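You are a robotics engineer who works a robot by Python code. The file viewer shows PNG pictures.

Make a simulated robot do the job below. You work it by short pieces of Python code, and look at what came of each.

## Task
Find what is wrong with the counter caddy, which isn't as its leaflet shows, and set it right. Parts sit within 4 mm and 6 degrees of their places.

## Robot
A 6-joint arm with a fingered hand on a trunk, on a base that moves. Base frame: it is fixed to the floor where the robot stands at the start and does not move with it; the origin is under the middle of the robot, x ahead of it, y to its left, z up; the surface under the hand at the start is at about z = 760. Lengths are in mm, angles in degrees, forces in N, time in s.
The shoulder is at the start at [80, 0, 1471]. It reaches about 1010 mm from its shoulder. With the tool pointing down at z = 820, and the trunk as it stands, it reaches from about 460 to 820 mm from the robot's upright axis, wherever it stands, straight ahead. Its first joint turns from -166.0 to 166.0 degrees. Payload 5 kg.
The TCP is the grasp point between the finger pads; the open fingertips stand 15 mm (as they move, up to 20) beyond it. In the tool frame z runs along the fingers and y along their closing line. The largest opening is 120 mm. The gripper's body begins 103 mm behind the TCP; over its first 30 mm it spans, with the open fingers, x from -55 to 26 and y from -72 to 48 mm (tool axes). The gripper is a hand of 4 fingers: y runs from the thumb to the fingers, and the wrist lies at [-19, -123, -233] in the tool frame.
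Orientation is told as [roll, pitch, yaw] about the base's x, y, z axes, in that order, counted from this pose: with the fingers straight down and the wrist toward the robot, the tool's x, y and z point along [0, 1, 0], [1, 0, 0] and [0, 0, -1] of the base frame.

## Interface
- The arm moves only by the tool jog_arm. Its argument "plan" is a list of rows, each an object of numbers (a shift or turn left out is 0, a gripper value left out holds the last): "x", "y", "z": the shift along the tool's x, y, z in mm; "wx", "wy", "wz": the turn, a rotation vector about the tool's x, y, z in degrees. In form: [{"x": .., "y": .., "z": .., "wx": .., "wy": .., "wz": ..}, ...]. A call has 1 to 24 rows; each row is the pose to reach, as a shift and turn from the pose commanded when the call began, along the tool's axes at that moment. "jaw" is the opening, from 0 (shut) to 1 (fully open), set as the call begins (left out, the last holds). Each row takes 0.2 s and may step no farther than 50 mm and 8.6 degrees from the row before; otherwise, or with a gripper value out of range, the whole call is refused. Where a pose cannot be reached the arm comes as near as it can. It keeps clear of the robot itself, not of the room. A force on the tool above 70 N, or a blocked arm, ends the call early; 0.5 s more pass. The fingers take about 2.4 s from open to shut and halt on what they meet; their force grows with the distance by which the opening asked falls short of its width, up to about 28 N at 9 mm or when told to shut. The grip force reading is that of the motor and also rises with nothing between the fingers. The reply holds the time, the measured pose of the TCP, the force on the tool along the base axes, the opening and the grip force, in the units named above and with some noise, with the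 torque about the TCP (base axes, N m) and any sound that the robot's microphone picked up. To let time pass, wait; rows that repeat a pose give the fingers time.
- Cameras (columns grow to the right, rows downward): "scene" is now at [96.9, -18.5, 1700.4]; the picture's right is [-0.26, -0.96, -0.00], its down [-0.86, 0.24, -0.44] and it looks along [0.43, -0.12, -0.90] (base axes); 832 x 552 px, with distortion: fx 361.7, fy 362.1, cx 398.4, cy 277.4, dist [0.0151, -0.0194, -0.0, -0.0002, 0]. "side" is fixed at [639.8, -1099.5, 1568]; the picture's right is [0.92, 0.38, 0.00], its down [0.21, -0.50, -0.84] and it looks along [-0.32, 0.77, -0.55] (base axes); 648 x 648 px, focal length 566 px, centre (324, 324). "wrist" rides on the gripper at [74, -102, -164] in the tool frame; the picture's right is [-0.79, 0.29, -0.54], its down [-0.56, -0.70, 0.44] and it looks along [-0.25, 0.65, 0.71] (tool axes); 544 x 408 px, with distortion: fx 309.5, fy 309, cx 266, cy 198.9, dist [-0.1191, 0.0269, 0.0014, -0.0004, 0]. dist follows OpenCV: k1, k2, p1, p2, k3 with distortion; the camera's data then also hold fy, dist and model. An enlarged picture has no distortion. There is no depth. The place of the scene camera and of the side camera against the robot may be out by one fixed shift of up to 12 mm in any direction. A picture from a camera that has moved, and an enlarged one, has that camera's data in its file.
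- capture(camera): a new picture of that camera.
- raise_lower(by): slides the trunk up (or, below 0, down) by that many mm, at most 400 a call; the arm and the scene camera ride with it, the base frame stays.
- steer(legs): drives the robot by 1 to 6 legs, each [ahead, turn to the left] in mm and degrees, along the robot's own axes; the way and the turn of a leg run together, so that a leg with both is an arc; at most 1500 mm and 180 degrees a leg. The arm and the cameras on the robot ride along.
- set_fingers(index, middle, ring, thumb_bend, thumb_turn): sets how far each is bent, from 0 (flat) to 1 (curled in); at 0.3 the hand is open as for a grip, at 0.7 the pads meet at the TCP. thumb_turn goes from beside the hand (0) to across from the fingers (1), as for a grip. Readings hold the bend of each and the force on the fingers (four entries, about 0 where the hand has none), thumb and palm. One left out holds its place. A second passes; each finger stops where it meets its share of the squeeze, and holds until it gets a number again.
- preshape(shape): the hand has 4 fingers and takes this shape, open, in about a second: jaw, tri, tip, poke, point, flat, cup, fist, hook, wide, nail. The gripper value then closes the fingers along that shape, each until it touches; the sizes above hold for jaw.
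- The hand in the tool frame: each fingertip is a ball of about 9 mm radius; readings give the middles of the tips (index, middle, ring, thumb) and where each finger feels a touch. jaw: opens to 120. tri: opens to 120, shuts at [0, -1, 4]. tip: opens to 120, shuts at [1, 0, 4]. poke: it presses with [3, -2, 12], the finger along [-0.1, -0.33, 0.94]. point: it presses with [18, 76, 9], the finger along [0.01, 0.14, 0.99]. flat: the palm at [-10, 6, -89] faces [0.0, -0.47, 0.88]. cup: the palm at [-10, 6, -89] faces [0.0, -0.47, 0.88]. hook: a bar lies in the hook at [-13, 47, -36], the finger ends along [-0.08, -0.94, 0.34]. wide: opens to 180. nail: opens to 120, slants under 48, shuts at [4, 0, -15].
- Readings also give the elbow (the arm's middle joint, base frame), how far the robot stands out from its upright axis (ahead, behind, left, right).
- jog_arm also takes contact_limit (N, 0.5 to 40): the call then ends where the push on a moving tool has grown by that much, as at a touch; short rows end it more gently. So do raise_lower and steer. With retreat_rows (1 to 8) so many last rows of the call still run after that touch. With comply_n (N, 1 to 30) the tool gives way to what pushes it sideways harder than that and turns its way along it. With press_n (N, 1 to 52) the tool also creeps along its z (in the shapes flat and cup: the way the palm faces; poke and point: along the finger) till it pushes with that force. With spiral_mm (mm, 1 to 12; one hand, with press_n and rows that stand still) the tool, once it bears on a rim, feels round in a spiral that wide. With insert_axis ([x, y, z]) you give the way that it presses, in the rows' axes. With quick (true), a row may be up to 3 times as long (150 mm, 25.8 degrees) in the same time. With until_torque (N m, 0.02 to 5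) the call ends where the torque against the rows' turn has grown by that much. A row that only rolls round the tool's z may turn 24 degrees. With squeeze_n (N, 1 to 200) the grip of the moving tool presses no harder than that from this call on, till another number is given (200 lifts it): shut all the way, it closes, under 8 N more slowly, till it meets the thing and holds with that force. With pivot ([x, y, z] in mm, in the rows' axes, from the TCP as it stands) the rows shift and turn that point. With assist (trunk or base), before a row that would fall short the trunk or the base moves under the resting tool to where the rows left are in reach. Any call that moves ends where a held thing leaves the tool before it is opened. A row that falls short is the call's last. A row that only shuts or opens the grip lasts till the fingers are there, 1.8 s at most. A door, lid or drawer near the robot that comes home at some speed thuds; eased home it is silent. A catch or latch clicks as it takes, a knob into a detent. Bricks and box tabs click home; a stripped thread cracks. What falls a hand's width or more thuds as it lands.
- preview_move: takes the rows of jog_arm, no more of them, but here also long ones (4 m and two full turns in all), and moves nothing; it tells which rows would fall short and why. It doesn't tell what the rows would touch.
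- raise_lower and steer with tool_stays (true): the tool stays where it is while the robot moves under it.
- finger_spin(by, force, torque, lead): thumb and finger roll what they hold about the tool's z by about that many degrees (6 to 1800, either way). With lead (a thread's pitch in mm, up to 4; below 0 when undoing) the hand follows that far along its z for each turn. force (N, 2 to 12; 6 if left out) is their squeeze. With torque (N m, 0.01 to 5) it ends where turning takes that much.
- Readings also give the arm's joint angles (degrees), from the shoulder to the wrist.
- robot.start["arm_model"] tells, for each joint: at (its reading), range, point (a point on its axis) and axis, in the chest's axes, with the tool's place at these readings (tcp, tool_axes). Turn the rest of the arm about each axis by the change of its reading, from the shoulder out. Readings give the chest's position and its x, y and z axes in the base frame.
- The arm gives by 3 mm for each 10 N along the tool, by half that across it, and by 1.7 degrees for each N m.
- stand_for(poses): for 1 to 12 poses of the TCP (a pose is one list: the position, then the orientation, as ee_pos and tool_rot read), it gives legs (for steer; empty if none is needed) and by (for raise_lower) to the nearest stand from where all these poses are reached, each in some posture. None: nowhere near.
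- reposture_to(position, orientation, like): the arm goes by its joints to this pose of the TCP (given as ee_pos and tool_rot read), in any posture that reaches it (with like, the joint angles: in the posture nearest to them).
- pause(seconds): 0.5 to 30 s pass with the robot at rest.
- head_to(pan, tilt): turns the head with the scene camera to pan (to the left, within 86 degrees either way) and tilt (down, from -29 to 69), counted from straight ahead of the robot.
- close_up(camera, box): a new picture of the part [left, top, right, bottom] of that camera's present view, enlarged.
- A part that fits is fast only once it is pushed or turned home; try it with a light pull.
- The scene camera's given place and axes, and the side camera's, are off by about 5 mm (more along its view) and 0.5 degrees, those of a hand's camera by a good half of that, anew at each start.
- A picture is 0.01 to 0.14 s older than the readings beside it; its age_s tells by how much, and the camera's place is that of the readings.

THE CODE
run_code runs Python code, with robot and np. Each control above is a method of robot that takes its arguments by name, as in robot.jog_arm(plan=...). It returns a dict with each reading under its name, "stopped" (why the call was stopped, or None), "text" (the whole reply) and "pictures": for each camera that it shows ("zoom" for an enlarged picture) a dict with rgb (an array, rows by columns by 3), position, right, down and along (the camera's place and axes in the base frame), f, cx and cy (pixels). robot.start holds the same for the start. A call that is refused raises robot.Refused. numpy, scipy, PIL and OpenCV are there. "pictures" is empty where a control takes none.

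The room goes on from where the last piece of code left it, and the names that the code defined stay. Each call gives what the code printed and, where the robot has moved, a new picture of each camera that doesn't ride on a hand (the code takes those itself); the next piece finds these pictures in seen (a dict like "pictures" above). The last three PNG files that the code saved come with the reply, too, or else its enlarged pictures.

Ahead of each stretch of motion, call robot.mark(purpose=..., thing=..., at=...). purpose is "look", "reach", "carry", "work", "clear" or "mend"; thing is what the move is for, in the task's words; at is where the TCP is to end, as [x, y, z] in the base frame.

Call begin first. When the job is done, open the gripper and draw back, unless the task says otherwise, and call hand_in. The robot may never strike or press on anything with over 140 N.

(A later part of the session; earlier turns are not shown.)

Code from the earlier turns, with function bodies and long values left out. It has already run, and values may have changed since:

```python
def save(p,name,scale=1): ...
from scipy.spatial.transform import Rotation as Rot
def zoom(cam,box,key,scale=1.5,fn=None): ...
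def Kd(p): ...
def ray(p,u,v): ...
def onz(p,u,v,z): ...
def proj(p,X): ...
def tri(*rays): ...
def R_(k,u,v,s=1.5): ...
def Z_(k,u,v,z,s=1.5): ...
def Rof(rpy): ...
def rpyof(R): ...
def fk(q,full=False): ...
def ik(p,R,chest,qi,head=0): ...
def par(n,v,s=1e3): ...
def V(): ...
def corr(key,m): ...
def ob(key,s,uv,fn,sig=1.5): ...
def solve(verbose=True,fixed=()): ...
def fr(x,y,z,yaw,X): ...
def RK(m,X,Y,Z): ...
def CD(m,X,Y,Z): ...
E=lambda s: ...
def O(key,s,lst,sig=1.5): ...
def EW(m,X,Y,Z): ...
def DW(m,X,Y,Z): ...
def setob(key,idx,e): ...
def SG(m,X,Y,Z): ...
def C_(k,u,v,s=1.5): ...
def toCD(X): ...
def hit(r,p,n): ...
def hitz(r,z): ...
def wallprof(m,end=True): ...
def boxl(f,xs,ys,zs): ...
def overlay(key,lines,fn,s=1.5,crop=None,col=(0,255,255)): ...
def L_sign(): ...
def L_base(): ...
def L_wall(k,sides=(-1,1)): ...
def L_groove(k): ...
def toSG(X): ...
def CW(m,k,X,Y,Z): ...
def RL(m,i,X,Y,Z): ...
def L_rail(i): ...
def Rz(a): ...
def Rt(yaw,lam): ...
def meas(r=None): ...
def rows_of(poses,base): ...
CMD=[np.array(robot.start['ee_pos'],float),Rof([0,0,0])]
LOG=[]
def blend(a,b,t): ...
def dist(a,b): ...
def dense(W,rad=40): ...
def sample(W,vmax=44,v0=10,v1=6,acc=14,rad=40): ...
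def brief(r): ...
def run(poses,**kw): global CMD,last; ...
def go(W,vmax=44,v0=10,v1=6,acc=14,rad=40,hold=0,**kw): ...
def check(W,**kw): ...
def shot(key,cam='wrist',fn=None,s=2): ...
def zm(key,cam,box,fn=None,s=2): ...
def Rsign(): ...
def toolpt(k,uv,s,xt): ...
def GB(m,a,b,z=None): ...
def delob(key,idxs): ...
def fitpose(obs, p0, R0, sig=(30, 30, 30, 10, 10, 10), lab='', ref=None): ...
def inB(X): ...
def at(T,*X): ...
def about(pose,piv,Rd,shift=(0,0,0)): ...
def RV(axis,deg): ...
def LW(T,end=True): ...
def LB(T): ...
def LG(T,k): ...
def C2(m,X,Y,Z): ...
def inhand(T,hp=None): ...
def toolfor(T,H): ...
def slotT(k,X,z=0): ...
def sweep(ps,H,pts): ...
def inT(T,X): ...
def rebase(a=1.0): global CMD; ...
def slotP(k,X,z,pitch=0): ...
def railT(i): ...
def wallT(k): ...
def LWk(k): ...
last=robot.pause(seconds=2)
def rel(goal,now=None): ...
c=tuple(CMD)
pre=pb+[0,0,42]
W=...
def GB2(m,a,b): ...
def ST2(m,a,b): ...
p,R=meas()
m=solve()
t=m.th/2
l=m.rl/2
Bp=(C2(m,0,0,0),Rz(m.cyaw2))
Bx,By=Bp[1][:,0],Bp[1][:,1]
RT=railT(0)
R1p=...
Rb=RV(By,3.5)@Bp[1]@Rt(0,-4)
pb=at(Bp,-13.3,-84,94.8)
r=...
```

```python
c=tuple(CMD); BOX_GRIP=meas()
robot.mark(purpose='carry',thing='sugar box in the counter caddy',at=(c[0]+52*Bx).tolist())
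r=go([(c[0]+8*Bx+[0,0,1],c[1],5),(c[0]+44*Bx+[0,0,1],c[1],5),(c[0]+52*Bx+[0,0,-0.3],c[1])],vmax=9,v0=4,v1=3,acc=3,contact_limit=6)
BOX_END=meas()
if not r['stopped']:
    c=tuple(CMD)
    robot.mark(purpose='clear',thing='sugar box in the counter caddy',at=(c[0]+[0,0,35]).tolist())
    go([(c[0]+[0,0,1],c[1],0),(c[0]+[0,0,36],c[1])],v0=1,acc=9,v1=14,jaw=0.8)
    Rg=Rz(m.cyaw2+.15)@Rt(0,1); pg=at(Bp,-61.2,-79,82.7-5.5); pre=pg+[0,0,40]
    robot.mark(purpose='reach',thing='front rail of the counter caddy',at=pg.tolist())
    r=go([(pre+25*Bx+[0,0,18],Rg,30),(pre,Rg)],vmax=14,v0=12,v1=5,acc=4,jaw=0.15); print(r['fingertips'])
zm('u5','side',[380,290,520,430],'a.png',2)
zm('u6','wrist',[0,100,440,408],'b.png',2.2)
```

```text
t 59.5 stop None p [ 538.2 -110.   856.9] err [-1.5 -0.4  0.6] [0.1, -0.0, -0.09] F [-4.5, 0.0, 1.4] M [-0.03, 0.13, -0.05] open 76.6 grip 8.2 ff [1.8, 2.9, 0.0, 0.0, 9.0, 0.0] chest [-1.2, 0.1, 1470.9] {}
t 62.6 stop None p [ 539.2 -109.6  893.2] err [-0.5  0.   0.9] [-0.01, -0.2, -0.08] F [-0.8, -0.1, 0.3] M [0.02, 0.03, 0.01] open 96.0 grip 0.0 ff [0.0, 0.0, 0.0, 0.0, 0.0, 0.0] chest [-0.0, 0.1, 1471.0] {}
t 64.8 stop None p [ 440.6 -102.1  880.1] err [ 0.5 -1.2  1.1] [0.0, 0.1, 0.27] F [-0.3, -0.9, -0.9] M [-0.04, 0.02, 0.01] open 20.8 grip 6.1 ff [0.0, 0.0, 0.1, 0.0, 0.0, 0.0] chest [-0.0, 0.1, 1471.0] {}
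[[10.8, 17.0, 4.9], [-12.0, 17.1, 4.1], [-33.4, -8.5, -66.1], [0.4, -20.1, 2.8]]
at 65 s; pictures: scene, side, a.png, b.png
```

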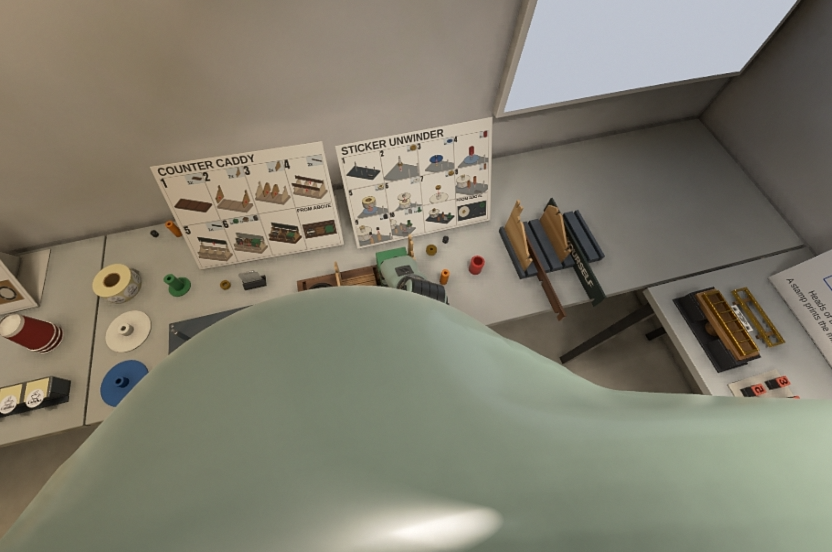

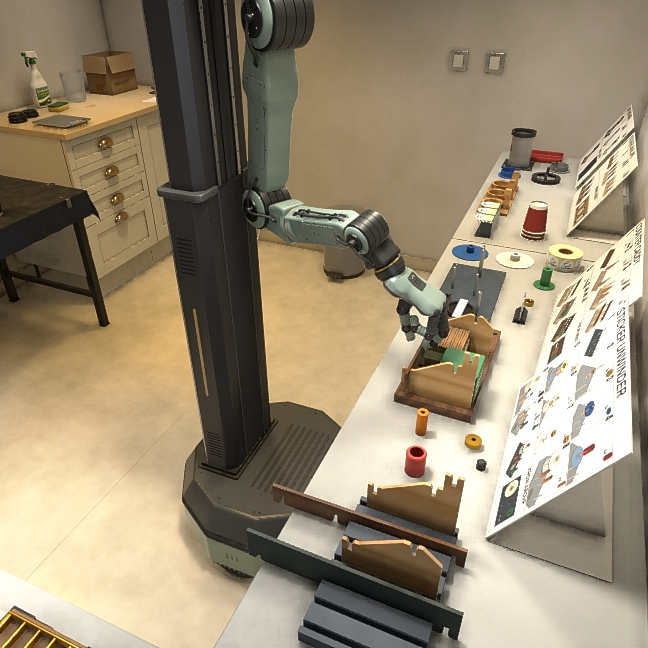

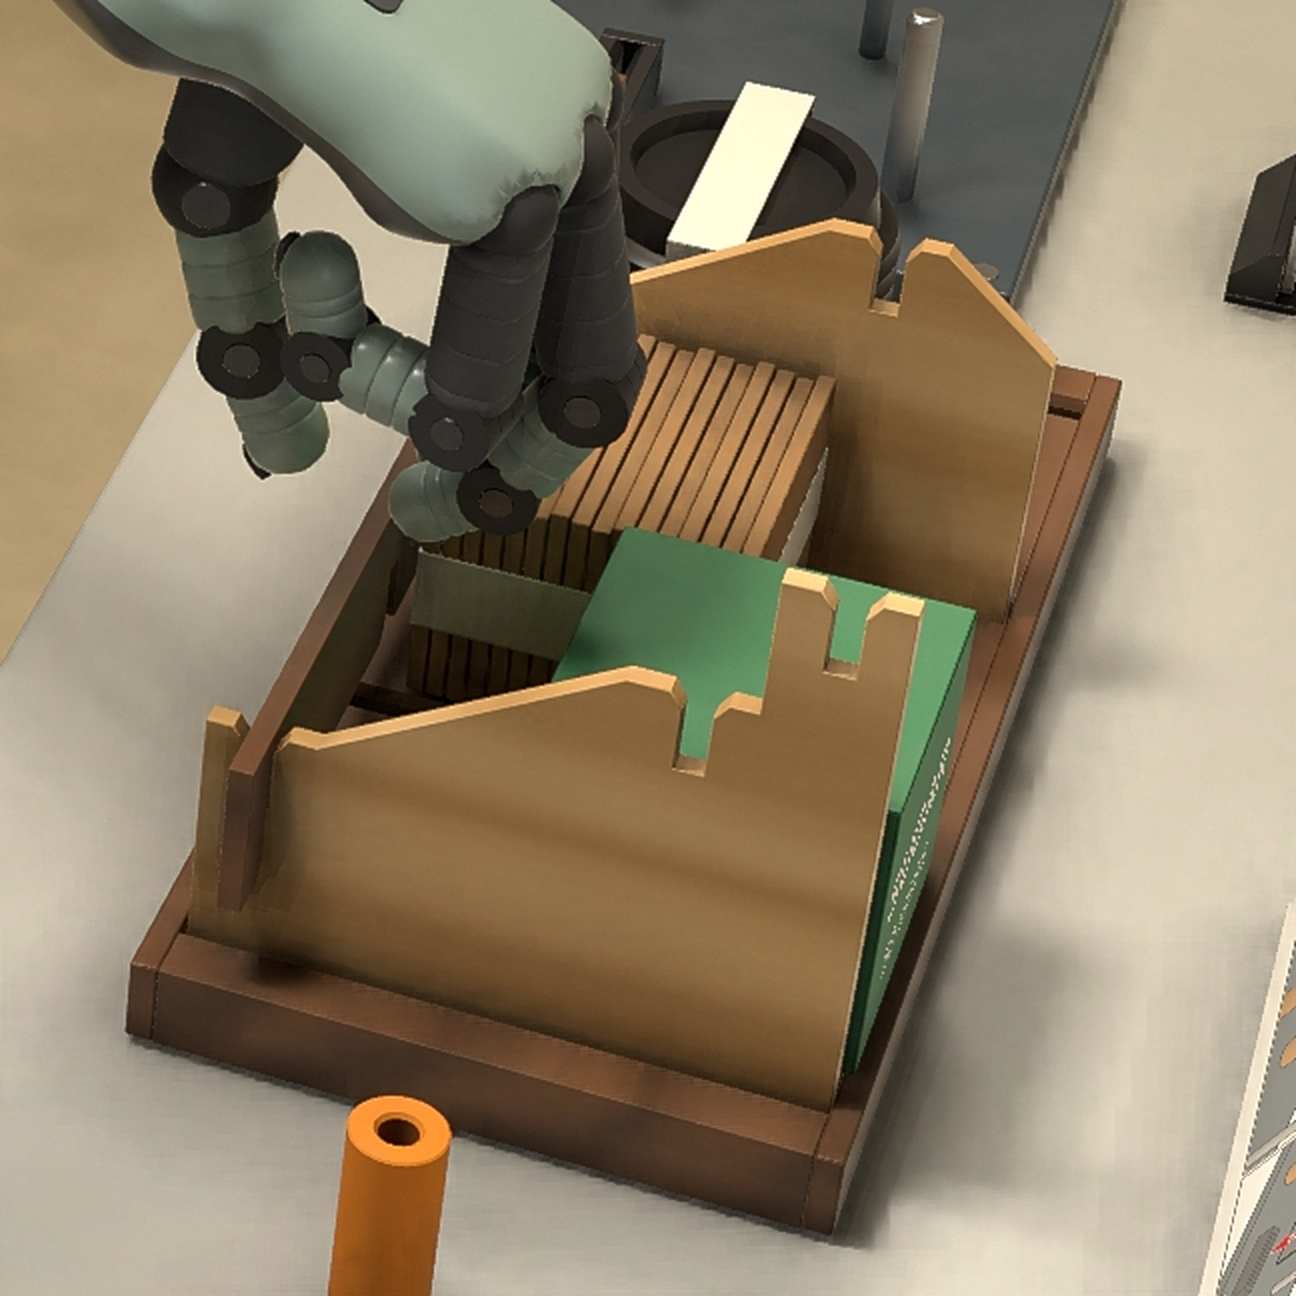

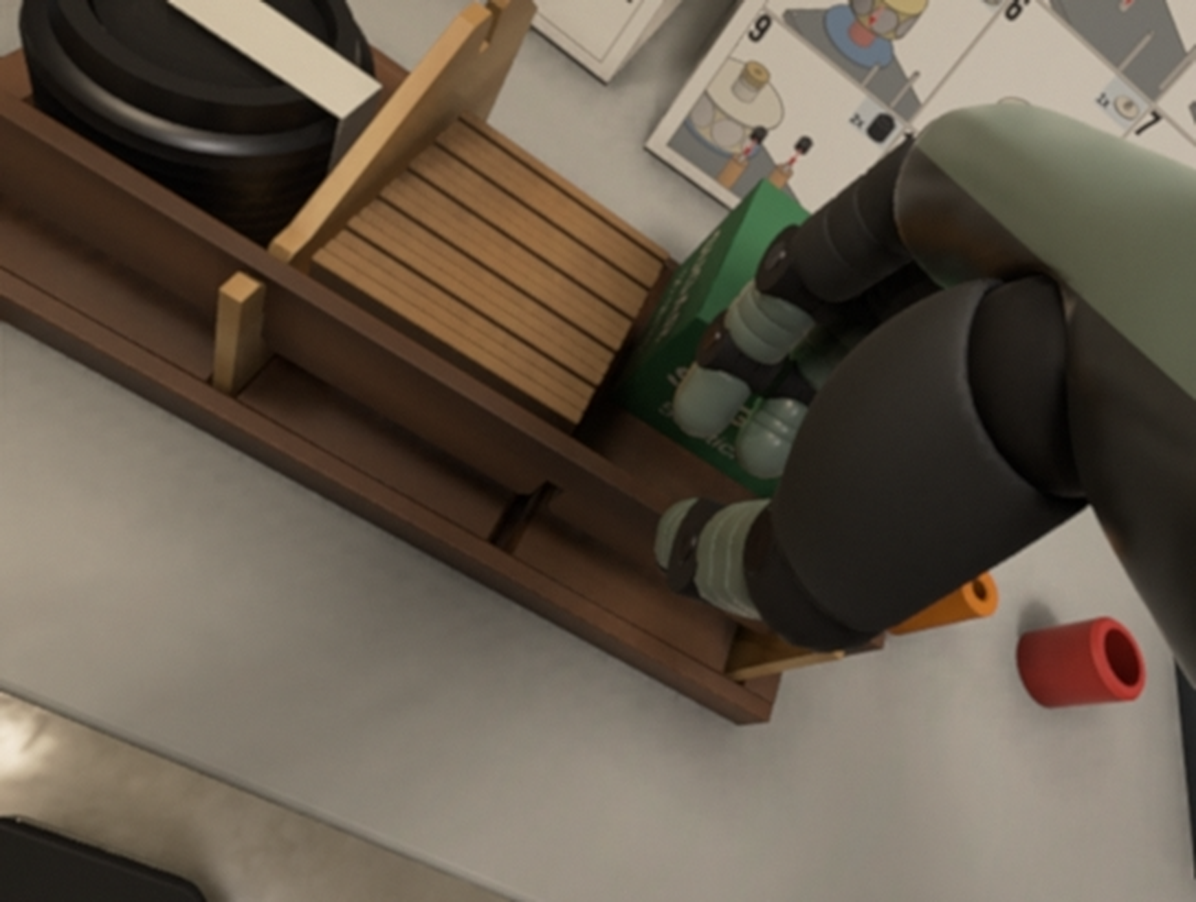

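```python
Bn=fitpose([('u5',2,(132,962),(-m.bD/2,-m.bL/2,m.bH)),('u5',2,(126,1031),(-m.bD/2,-m.bL/2,0),3),('u5',2,(844,1166),(m.bD/2,-m.bL/2,m.bH)),('u5',2,(1122,380),(m.bD/2,m.bL/2,m.bH)),('u6',2.2,(744,725),(-m.bD/2,-m.bL/2,m.bH),3),('u6',2.2,(489,543),(-m.gx,-.5*m.sp+m.gc,m.bH),3),('u6',2.2,(513,556),(-m.gx,-.5*m.sp-m.gc,m.bH),3)],*Bp,sig=(9,9,.3,.05,.05,3),lab='base',ref=Bp[1]); print(Bn[0]-Bp[0])
print('box corners',[inB(hitz(C_('u5',*uv,2),m.tz+m.gZ)) for uv in [(627,527),(977,611),(897,812)]])
p,R=meas(); print('thumb px',(proj(corr('u5',m),p+R@np.array([0.4,-20.1,2.8]))[0]+.5)*2-.5)
rebase(.7)
if np.linalg.norm(Bn[0]-Bp[0])<1.5:
    pg=at(Bp,-61.3,-79,82.7-6)
    robot.mark(purpose='reach',thing='front rail of the counter caddy',at=pg.tolist())
    r=go([(pg,Rg)],vmax=14,acc=6,v1=4)
    r=run([tuple(CMD)]*4,jaw=0,squeeze_n=22); print(r.get('mean force'),r['fingertips'],r.get('touch'))
    zm('u7','side',[380,290,520,430],'a.png',1.6)
```

```text
base p [504.2 -24.5 761.7] rot xyz [0.01, 0.01, -0.09] sd [0.28, 0.46, 0.27, 0.05, 0.05, 0.1] res [0.3, 1.1, 1.1, 0.5, 8.3, 1.2, 0.7]
[ 0.1 -0.3 -0.1]
box corners [array([ -3.2, -59.3,  96.3]), array([ 77.6, -59. ,  96.3]), array([  76.5, -139.8,   96.3])]
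thumb px [287.2 427. ]
t 66.1 stop None p [ 439.7 -101.1  838.5] err [-0.3 -0.2  0. ] [0.01, 0.2, -0.23] F [0.3, -0.2, -0.4] M [0.05, 0.0, -0.05] open 19.2 grip 0.1 ff [0.0, 0.0, 0.1, 0.0, 0.0, 0.1] chest [0.1, -0.0, 1471.0] {}
t 68.0 stop None p [ 439.4 -101.1  838.5] err [-0.6 -0.2  0. ] [0.01, 0.2, -0.23] F [-0.2, -0.7, 0.1] M [-0.03, -0.02, -0.03] open 4.1 grip 22.3 ff [9.9, 8.9, 0.0, 0.1, 19.0, 0.0] chest [-0.0, -0.0, 1471.0] {}
[0.05, 0.05, -0.08] [[11.7, 7.7, 3.4], [-12.0, 8.0, 3.6], [-32.9, -7.7, -73.8], [-0.2, -11.0, 3.4]] [[11.6, 1.5, 4.0], [-12.2, 2.1, 3.6], None, [0.7, -4.2, 3.6]]
at 68 s; pictures: scene, side, a.png
```

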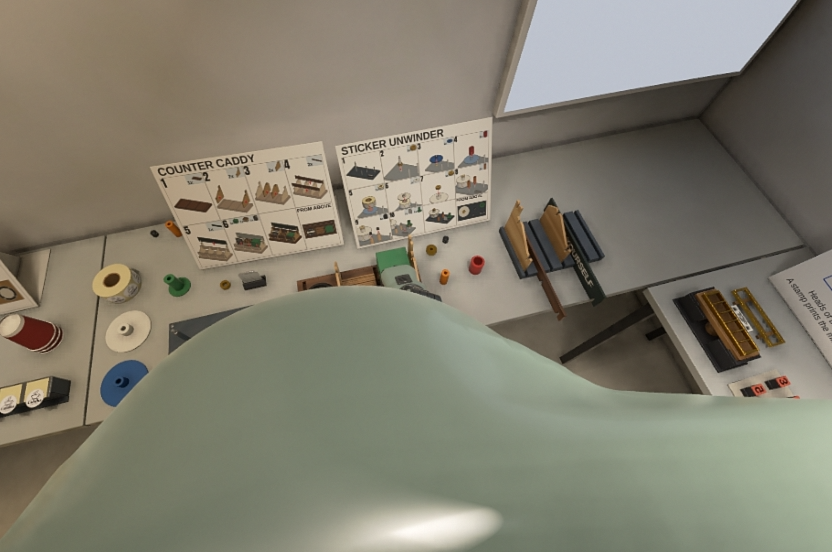

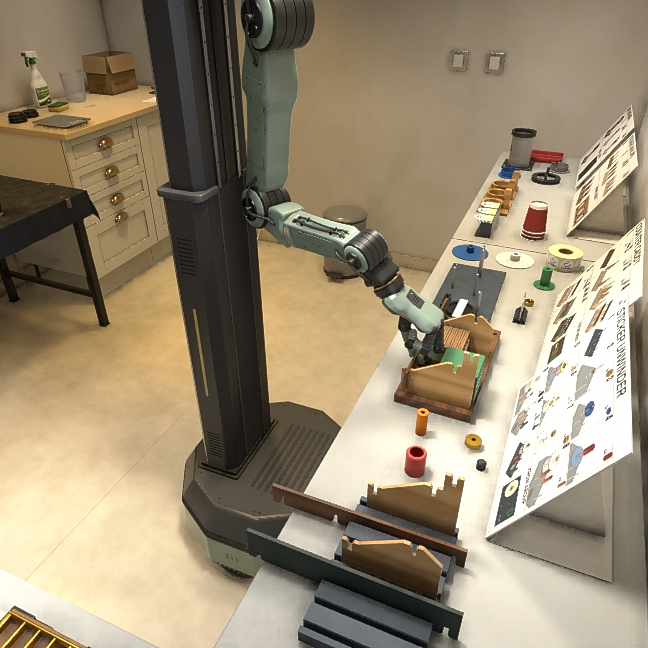

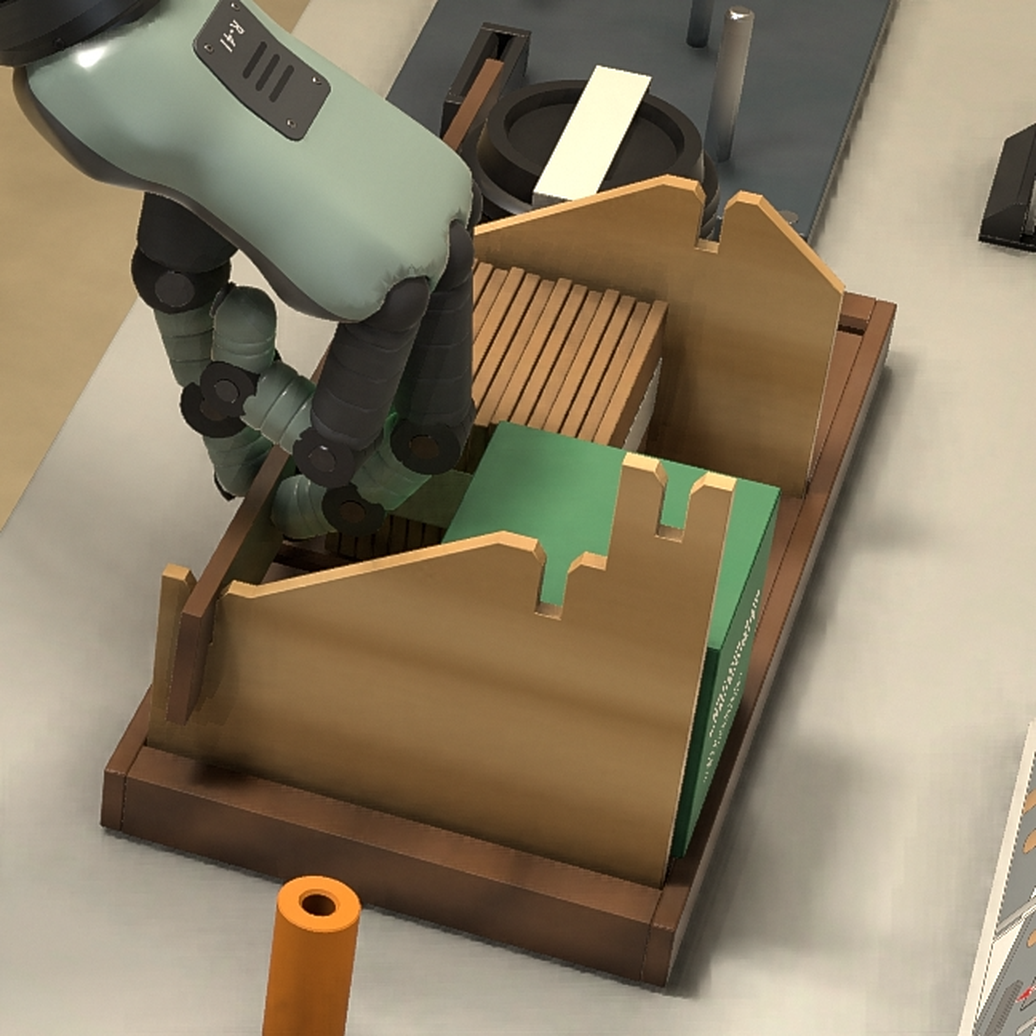

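```python
FRONT_GRIP=meas(); FRONT_CMD=tuple(CMD)
c=tuple(CMD); piv=at(Bp,-61.8,-79,66)
robot.mark(purpose='carry',thing='front rail of the counter caddy',at=(c[0]+[0,0,60]).tolist())
Rd=RV(Bx,2.0)@RV(By,-1.5)
r=go([about(c,piv,RV(Bx,1.5)@RV(By,-.8),[0,0,3])+(2,),about(c,piv,Rd,[0,0,10])],vmax=5,v0=4,v1=4,acc=2,hold=2); print(r.get('mean force'))
zm('u8','side',[380,290,520,430]); overlay('u8',LWk(1)+LWk(3),'a.png',2)
zm('u9','wrist',[0,100,440,408],'b.png',2.2)
```

```text
t 69.0 stop None p [ 439.4 -100.3  841.3] err [-0.3  1.  -7.2] [-0.56, 0.93, -0.09] F [-0.4, 0.1, -0.4] M [-0.05, 0.01, 0.02] open 4.1 grip 21.8 ff [9.6, 9.3, 0.0, 0.0, 18.7, 0.1] chest [-0.0, 0.1, 1471.0] {}
None
at 69 s; pictures: scene, side, a.png, b.png
```

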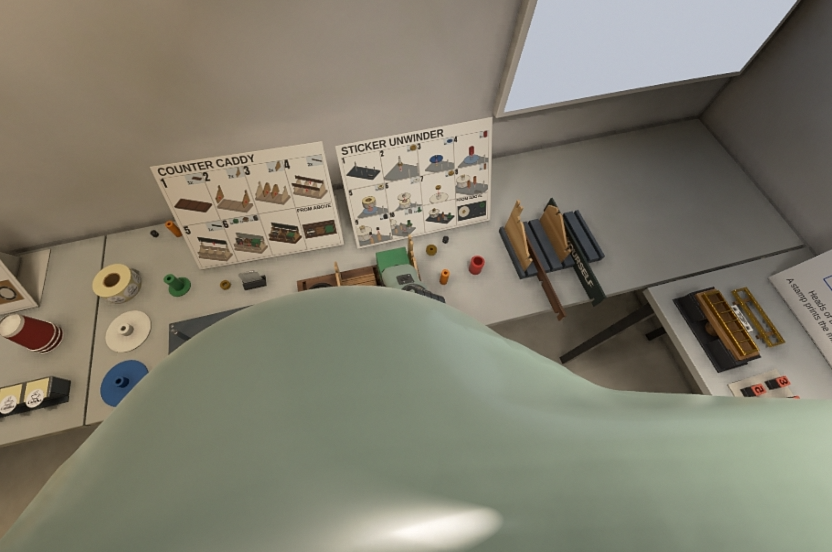

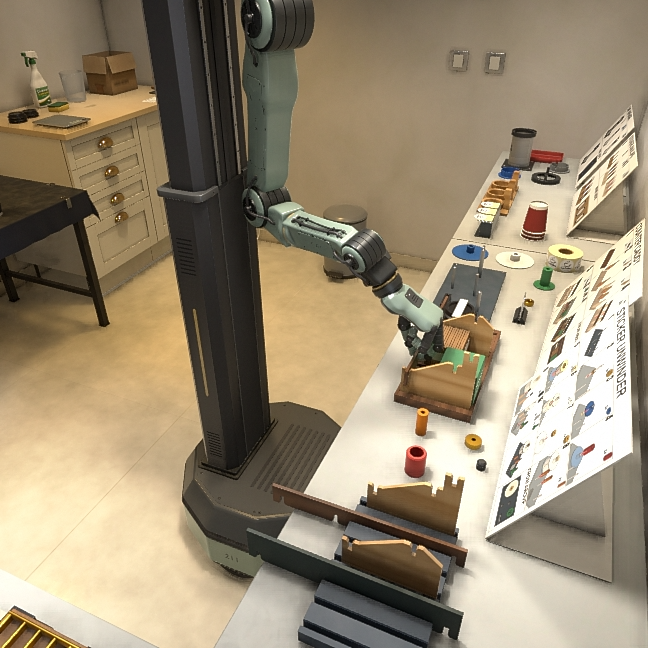

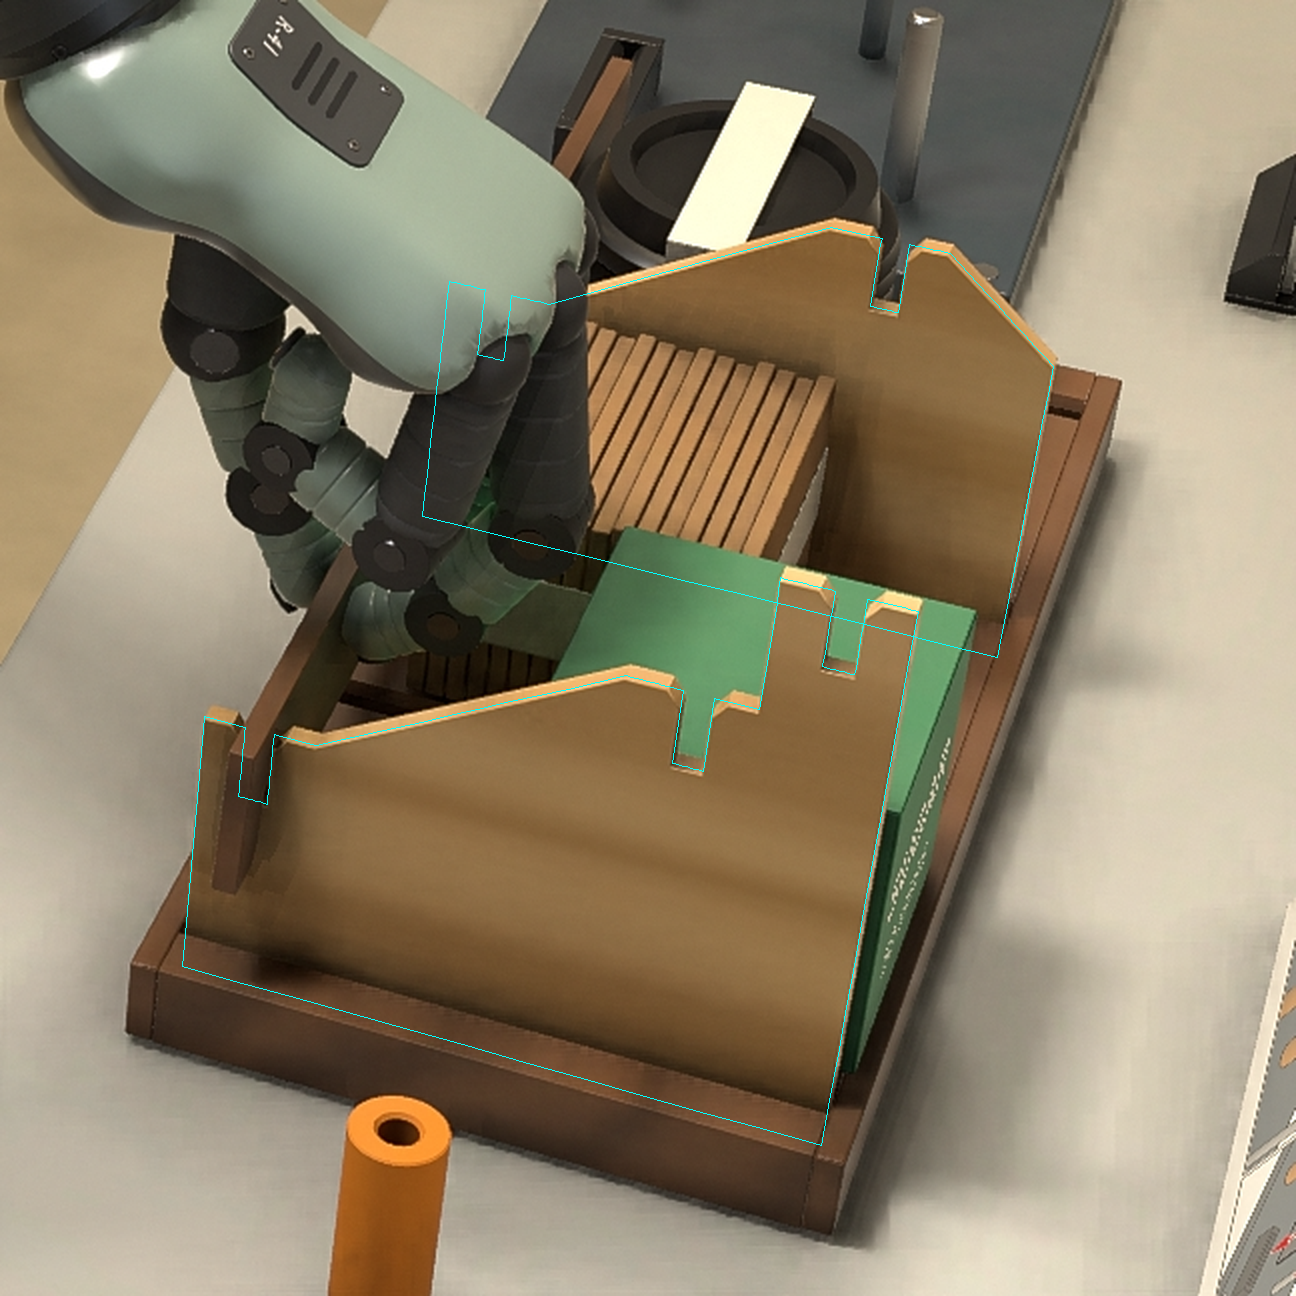

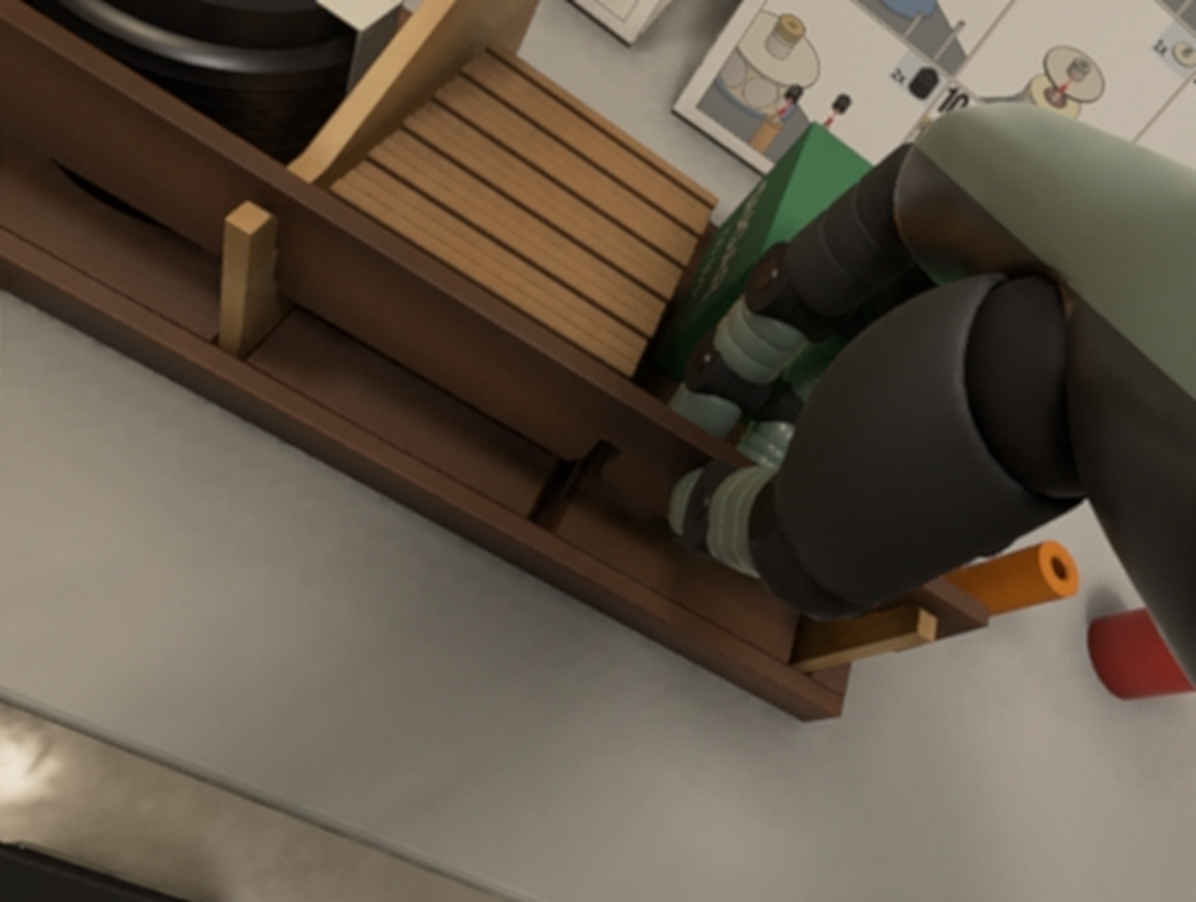

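```python
print(last['text'])
p,R=meas()
for nm,pose in [('up',(p+[0,0,20],R)),('up60',(p+[0,0,60],R)),('up120',(p+[0,0,120],R)),('up lean',(p+[0,0,20],RV(By,-1.5)@R)),('up pitch',(p+[0,0,20],RV(Bx,1.5)@R)),('up lean+',(p+[0,0,60],RV(By,1.5)@R))]:
    print(nm,robot.preview_move(plan=rows_of([pose],(p,R)))['text'].split('\n')[0])
    q,e=ik(*pose,last['chest position'],last['joint angles']); print(q,fk(q,True)[2][3]+last['chest position'])
```

```text
time: 69.0
ee_pos: [439.4, -100.3, 841.3]
tool_rot: [2.4, -0.6, -2.1]
wrist_force: [-0.4, 0.1, -0.4]
moment: [-0.05, 0.01, 0.02]
opening: 4.1
grasp_force: 21.8
shape: tri
bend: [0.7, 0.7, 1.0, 0.68, 1.0]
finger forces: [9.6, 9.3, 0.0, 0.0, 18.7, 0.1]
fingertips: [[11.7, 7.7, 3.4], [-12.0, 8.0, 3.6], [-32.5, -5.1, -78.3], [-0.2, -11.0, 3.4]]
touch: [[11.4, 2.3, 3.5], [-12.3, 1.9, 3.9], -, [0.0, -3.6, 3.0]]
joint angles: [28.1, -16.3, 0.0, 113.4, 19.2, -64.2, -28.5]
elbow: [9.6, 35.4, 1067.1]
out of reach, approached as far as the arm can: row 4 (row 4: the arm would meet the robot's body; short by 5.0 mm and 1.0 degrees)
joints allow a turn about the tool's z of: [0.0, -90.0]
trunk travel left (down, up): [-750.0, 90.0]
robot x, y, heading: [-4.5, 0.4, 0.3]
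stands out: [498.0, 296.0, 338.0, 338.0]
chest position: [-0.0, 0.1, 1471.0]
chest axes: [[1.0, 0.0, 0.0], [0.0, 1.0, 0.0], [0.0, 0.0, 1.0]]
head pan, tilt: [-15.4, 63.6]
up every row is in reach
[ 28.2 -16.3   0.  116.5  18.9 -67.5 -27.4] [  12.2   36.5 1069.4]
up60 every row is in reach
[ 28.2 -15.5   0.  122.7  18.1 -74.  -25.1] [  16.8   34.1 1068.4]
up120 every row is in reach
[ 28.2 -12.9   0.  131.1  17.5 -84.5 -21.7] [  32.9   25.5 1065.6]
up lean would fall short: row 1 (row 1: the arm would meet the robot's body; short by 20.0 mm and 2.0 degrees; the last pose is in reach with the trunk moved by -50.0 mm; with assist the robot looks for a place from which the rows are in reach)
[ 28.8 -17.1   0.  116.6  20.1 -65.6 -28.7] [   7.7   39.9 1070.5]
up pitch every row is in reach
[ 29.4 -15.9   0.  116.1  20.6 -68.3 -28.1] [  15.3   36.6 1068.9]
up lean+ every row is in reach
[ 27.6 -14.6   0.  122.5  17.  -75.9 -24.1] [  22.1   30.5 1067.4]
at 69 s; pictures: scene, side
```

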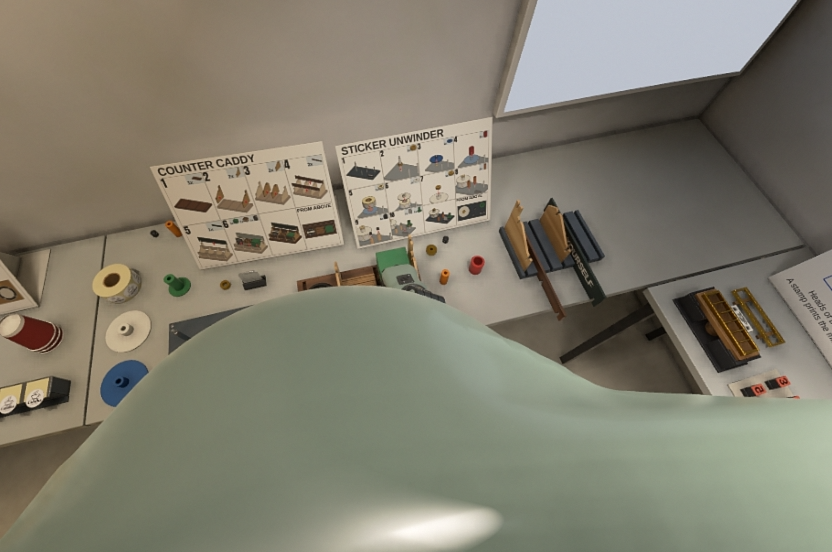

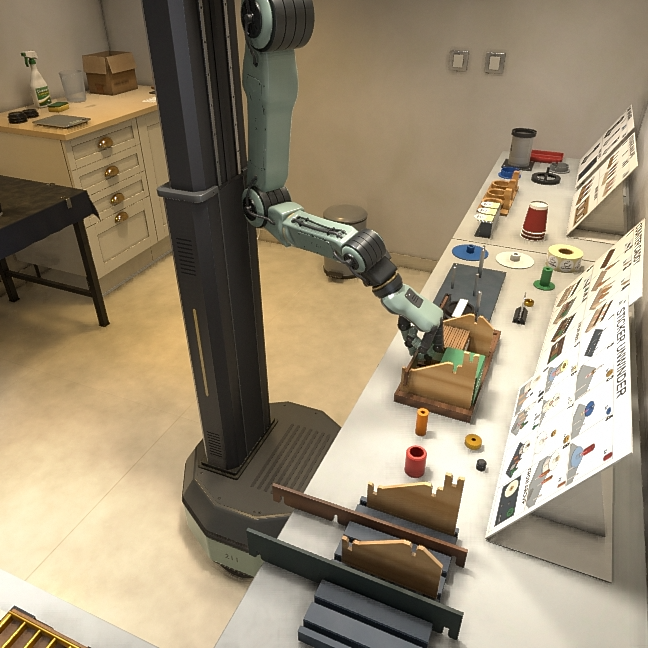

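```python
def run(poses,**kw):
    global last,CMD
    for i in range(0,len(poses),24):
        ch=poses[i:i+24]
        r=robot.jog_arm(plan=rows_of(ch,CMD),**kw); last=r; LOG.append(r)
        short='out of reach' in r['text']
        special=any(k in kw for k in ('press_n','comply_n'))
        if r['stopped'] or special or short: CMD=list(meas(r))
        else: CMD=[np.array(ch[-1][0],float),ch[-1][1]]
        brief(r)
        for ln in r['text'].split('\n'):
            if any(s in ln for s in ('out of reach','sound','heard','thud','click')): print('  !',ln)
        if r['stopped'] or short: break
    return r
def reach_ok(W,**kw):
    ps=sample([tuple(CMD)]+list(W),**kw); sub=ps if len(ps)<=24 else [ps[int(i)] for i in np.linspace(0,len(ps)-1,24)]
    tx=robot.preview_move(plan=rows_of(sub,CMD))['text'].split('\n')[0]; print(len(ps),'rows:',tx); return tx.startswith('every')
rebase(1)
c=tuple(CMD)
W=[about(c,at(Bp,-61.8,-79,70),RV(Bx,0.5)@RV(By,0.2),[0,0,10])]
assert reach_ok(W)
r=go(W,vmax=5,v0=4,v1=4,acc=2,hold=2); print(r.get('mean force'))
zm('u10','side',[380,290,520,430]); overlay('u10',LWk(1)+LWk(3),'a.png',2)
```

```text
2 rows: every row is in reach
t 70.3 stop None p [ 440.1 -100.2  851.2] err [ 0.7  0.2 -0.1] [-0.02, -0.5, -0.2] F [-0.1, -0.1, -0.5] M [-0.02, 0.0, 0.01] open 4.1 grip 22.0 ff [9.5, 9.1, 0.0, 0.1, 18.7, 0.0] chest [-0.0, 0.1, 1471.0] {}
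[0.16, 0.63, 0.11]
at 70 s; pictures: scene, side, a.png
```

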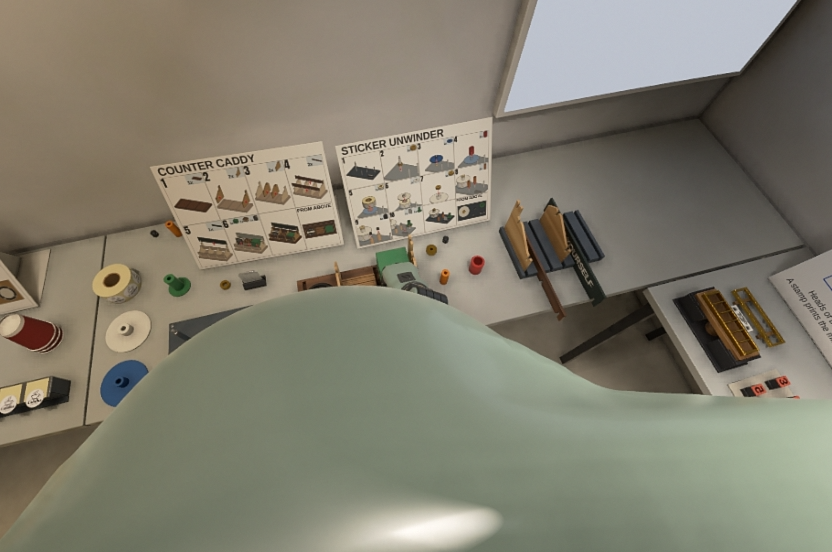

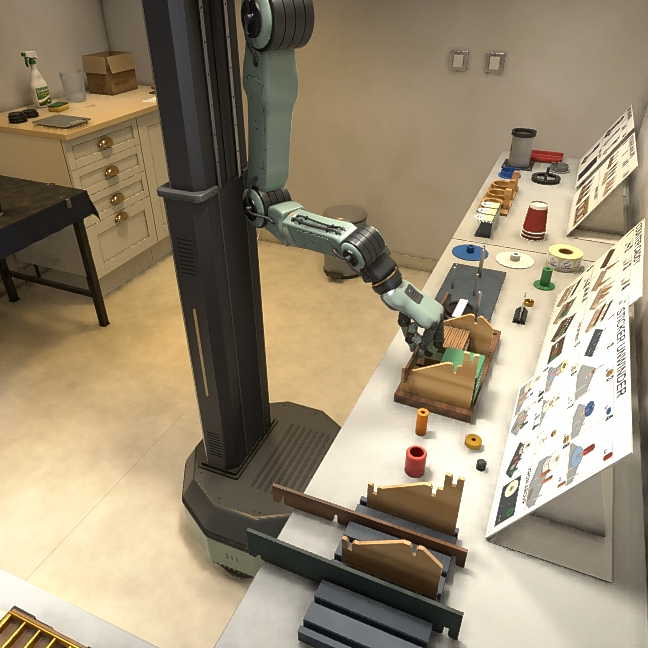

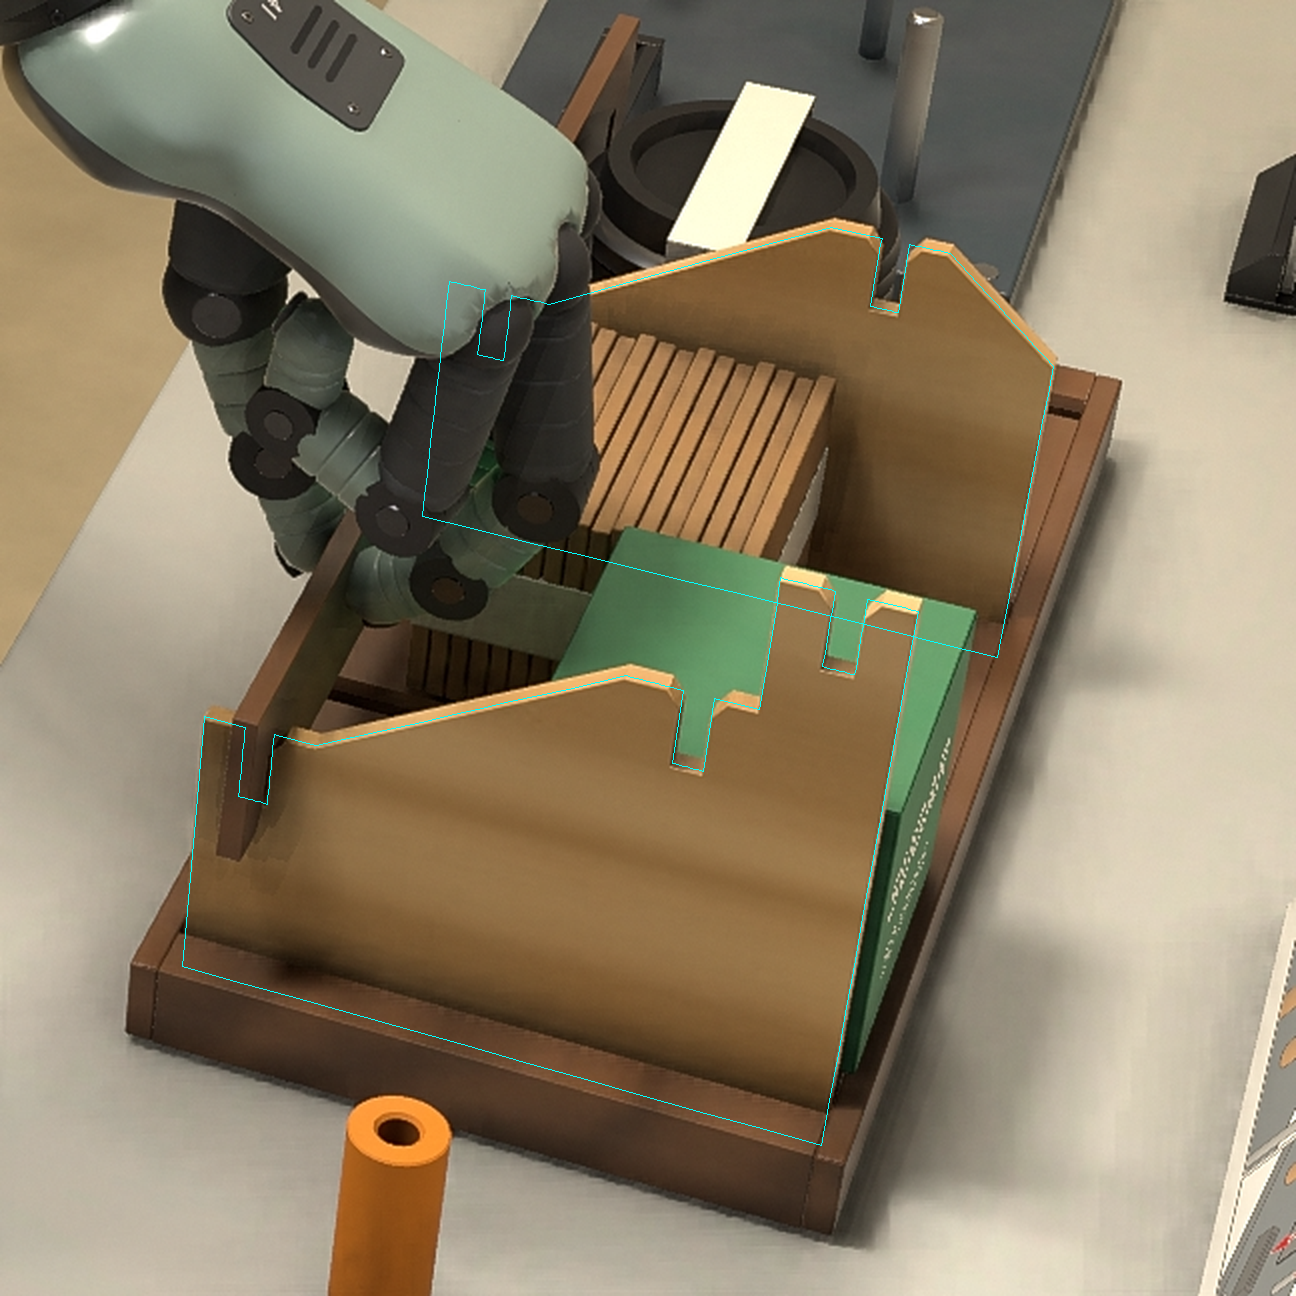

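```python
R1p=fitpose([('u10',2,(235,720),(-t,-l,m.rh)),('u10',2,(259,726),(t,-l,m.rh)),('u10',2,(216,855),(-t,-l,0)),('u10',2,(240,861),(t,-l,0)),('u10',2,(620,14),(-t,l,m.rh)),('u10',2,(641,19),(t,l,m.rh))],RT[0]+[0,1,13],RT[1],sig=(3,1,4,3,5,2),lab='front rail',ref=RT[1])
H=inhand(R1p); e=Rot.from_matrix(Rt(0,1)@H[1]).as_euler('xyz',degrees=True); print('in hand',H[0],e,'TCP in rail',-H[1].T@H[0])
assert abs(e[0])<3 and abs(e[1])<6 and abs(e[2])<2
seat=toolfor(slotT(3,57),H); hov=toolfor(slotP(3,57,29,3.5),H); print(seat[0],rpyof(seat[1]))
c=tuple(CMD)
W=[(c[0]+[0,0,45],c[1],15),(c[0]+[5,-5,150],c[1],50),([450,-340,1010],blend(c,hov,.55)[1],170),(hov[0]+[0,0,175],hov[1],70),hov]
S=sweep(dense([c]+W),H,[(0,y,-max(0,y+79)*.08) for y in np.linspace(-l,l,60)]).reshape(-1,3)
ok=True
for nm,y0,x0,x1,top in [('end',-489,575,612,915),('caddy end',-175,540,580,921),('end low',-489,520,575,880)]:
    k=(abs(S[:,1]-y0)<12)&(S[:,0]>x0+4)&(S[:,0]<x1); d=S[k,2].min()-top if k.any() else 99; print(nm,d); ok&=d>12
k=S[:,1]>-470; print('max x by leaflet',S[k,0].max(),S[k][S[k,0]>640][:,2].min() if (S[k,0]>640).any() else None)
assert ok and reach_ok(W,v0=6,acc=12)
robot.mark(purpose='carry',thing='front rail of the counter caddy',at=seat[0].tolist())
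r=go(W,v0=6,acc=12)
zm('k17','scene',[480,170,660,330],'a.png',1.5)
zm('k18','side',[265,440,495,630],'b.png',2)
zm('k19','wrist',[0,100,440,408],'c.png',2.2)
```

```text
front rail p [441.8 -20.9 821. ] rot xyz [0.94, 2.16, -0.05] sd [0.43, 0.98, 0.71, 0.1, 0.64, 0.09] res [0.3, 0.3, 0.3, 0.3, 0.2, 0.2]
in hand [77.7 -2.  34.2] [-1.   3.1  0. ] TCP in rail [  0.2 -78.8  31.4]
[ 418.6 -562.8  797.1] [  2.   -3.1 -91.1]
end 47.93417084548196
caddy end 45.47637648347825
end low 83.79623691291806
max x by leaflet 670.654037655131 964.0023787544114
22 rows: every row is in reach
t 75.0 stop None p [ 417.7 -563.9  822. ] err [ 1.  -1.2 -2.8] [0.28, -0.16, 0.05] F [1.1, 0.2, -1.2] M [0.01, 0.06, -0.01] open 3.6 grip 22.4 ff [9.0, 9.2, 0.1, 0.1, 18.3, 0.1] chest [0.1, -0.3, 1471.0] {}
at 75 s; pictures: scene, side, a.png, b.png, c.png
```

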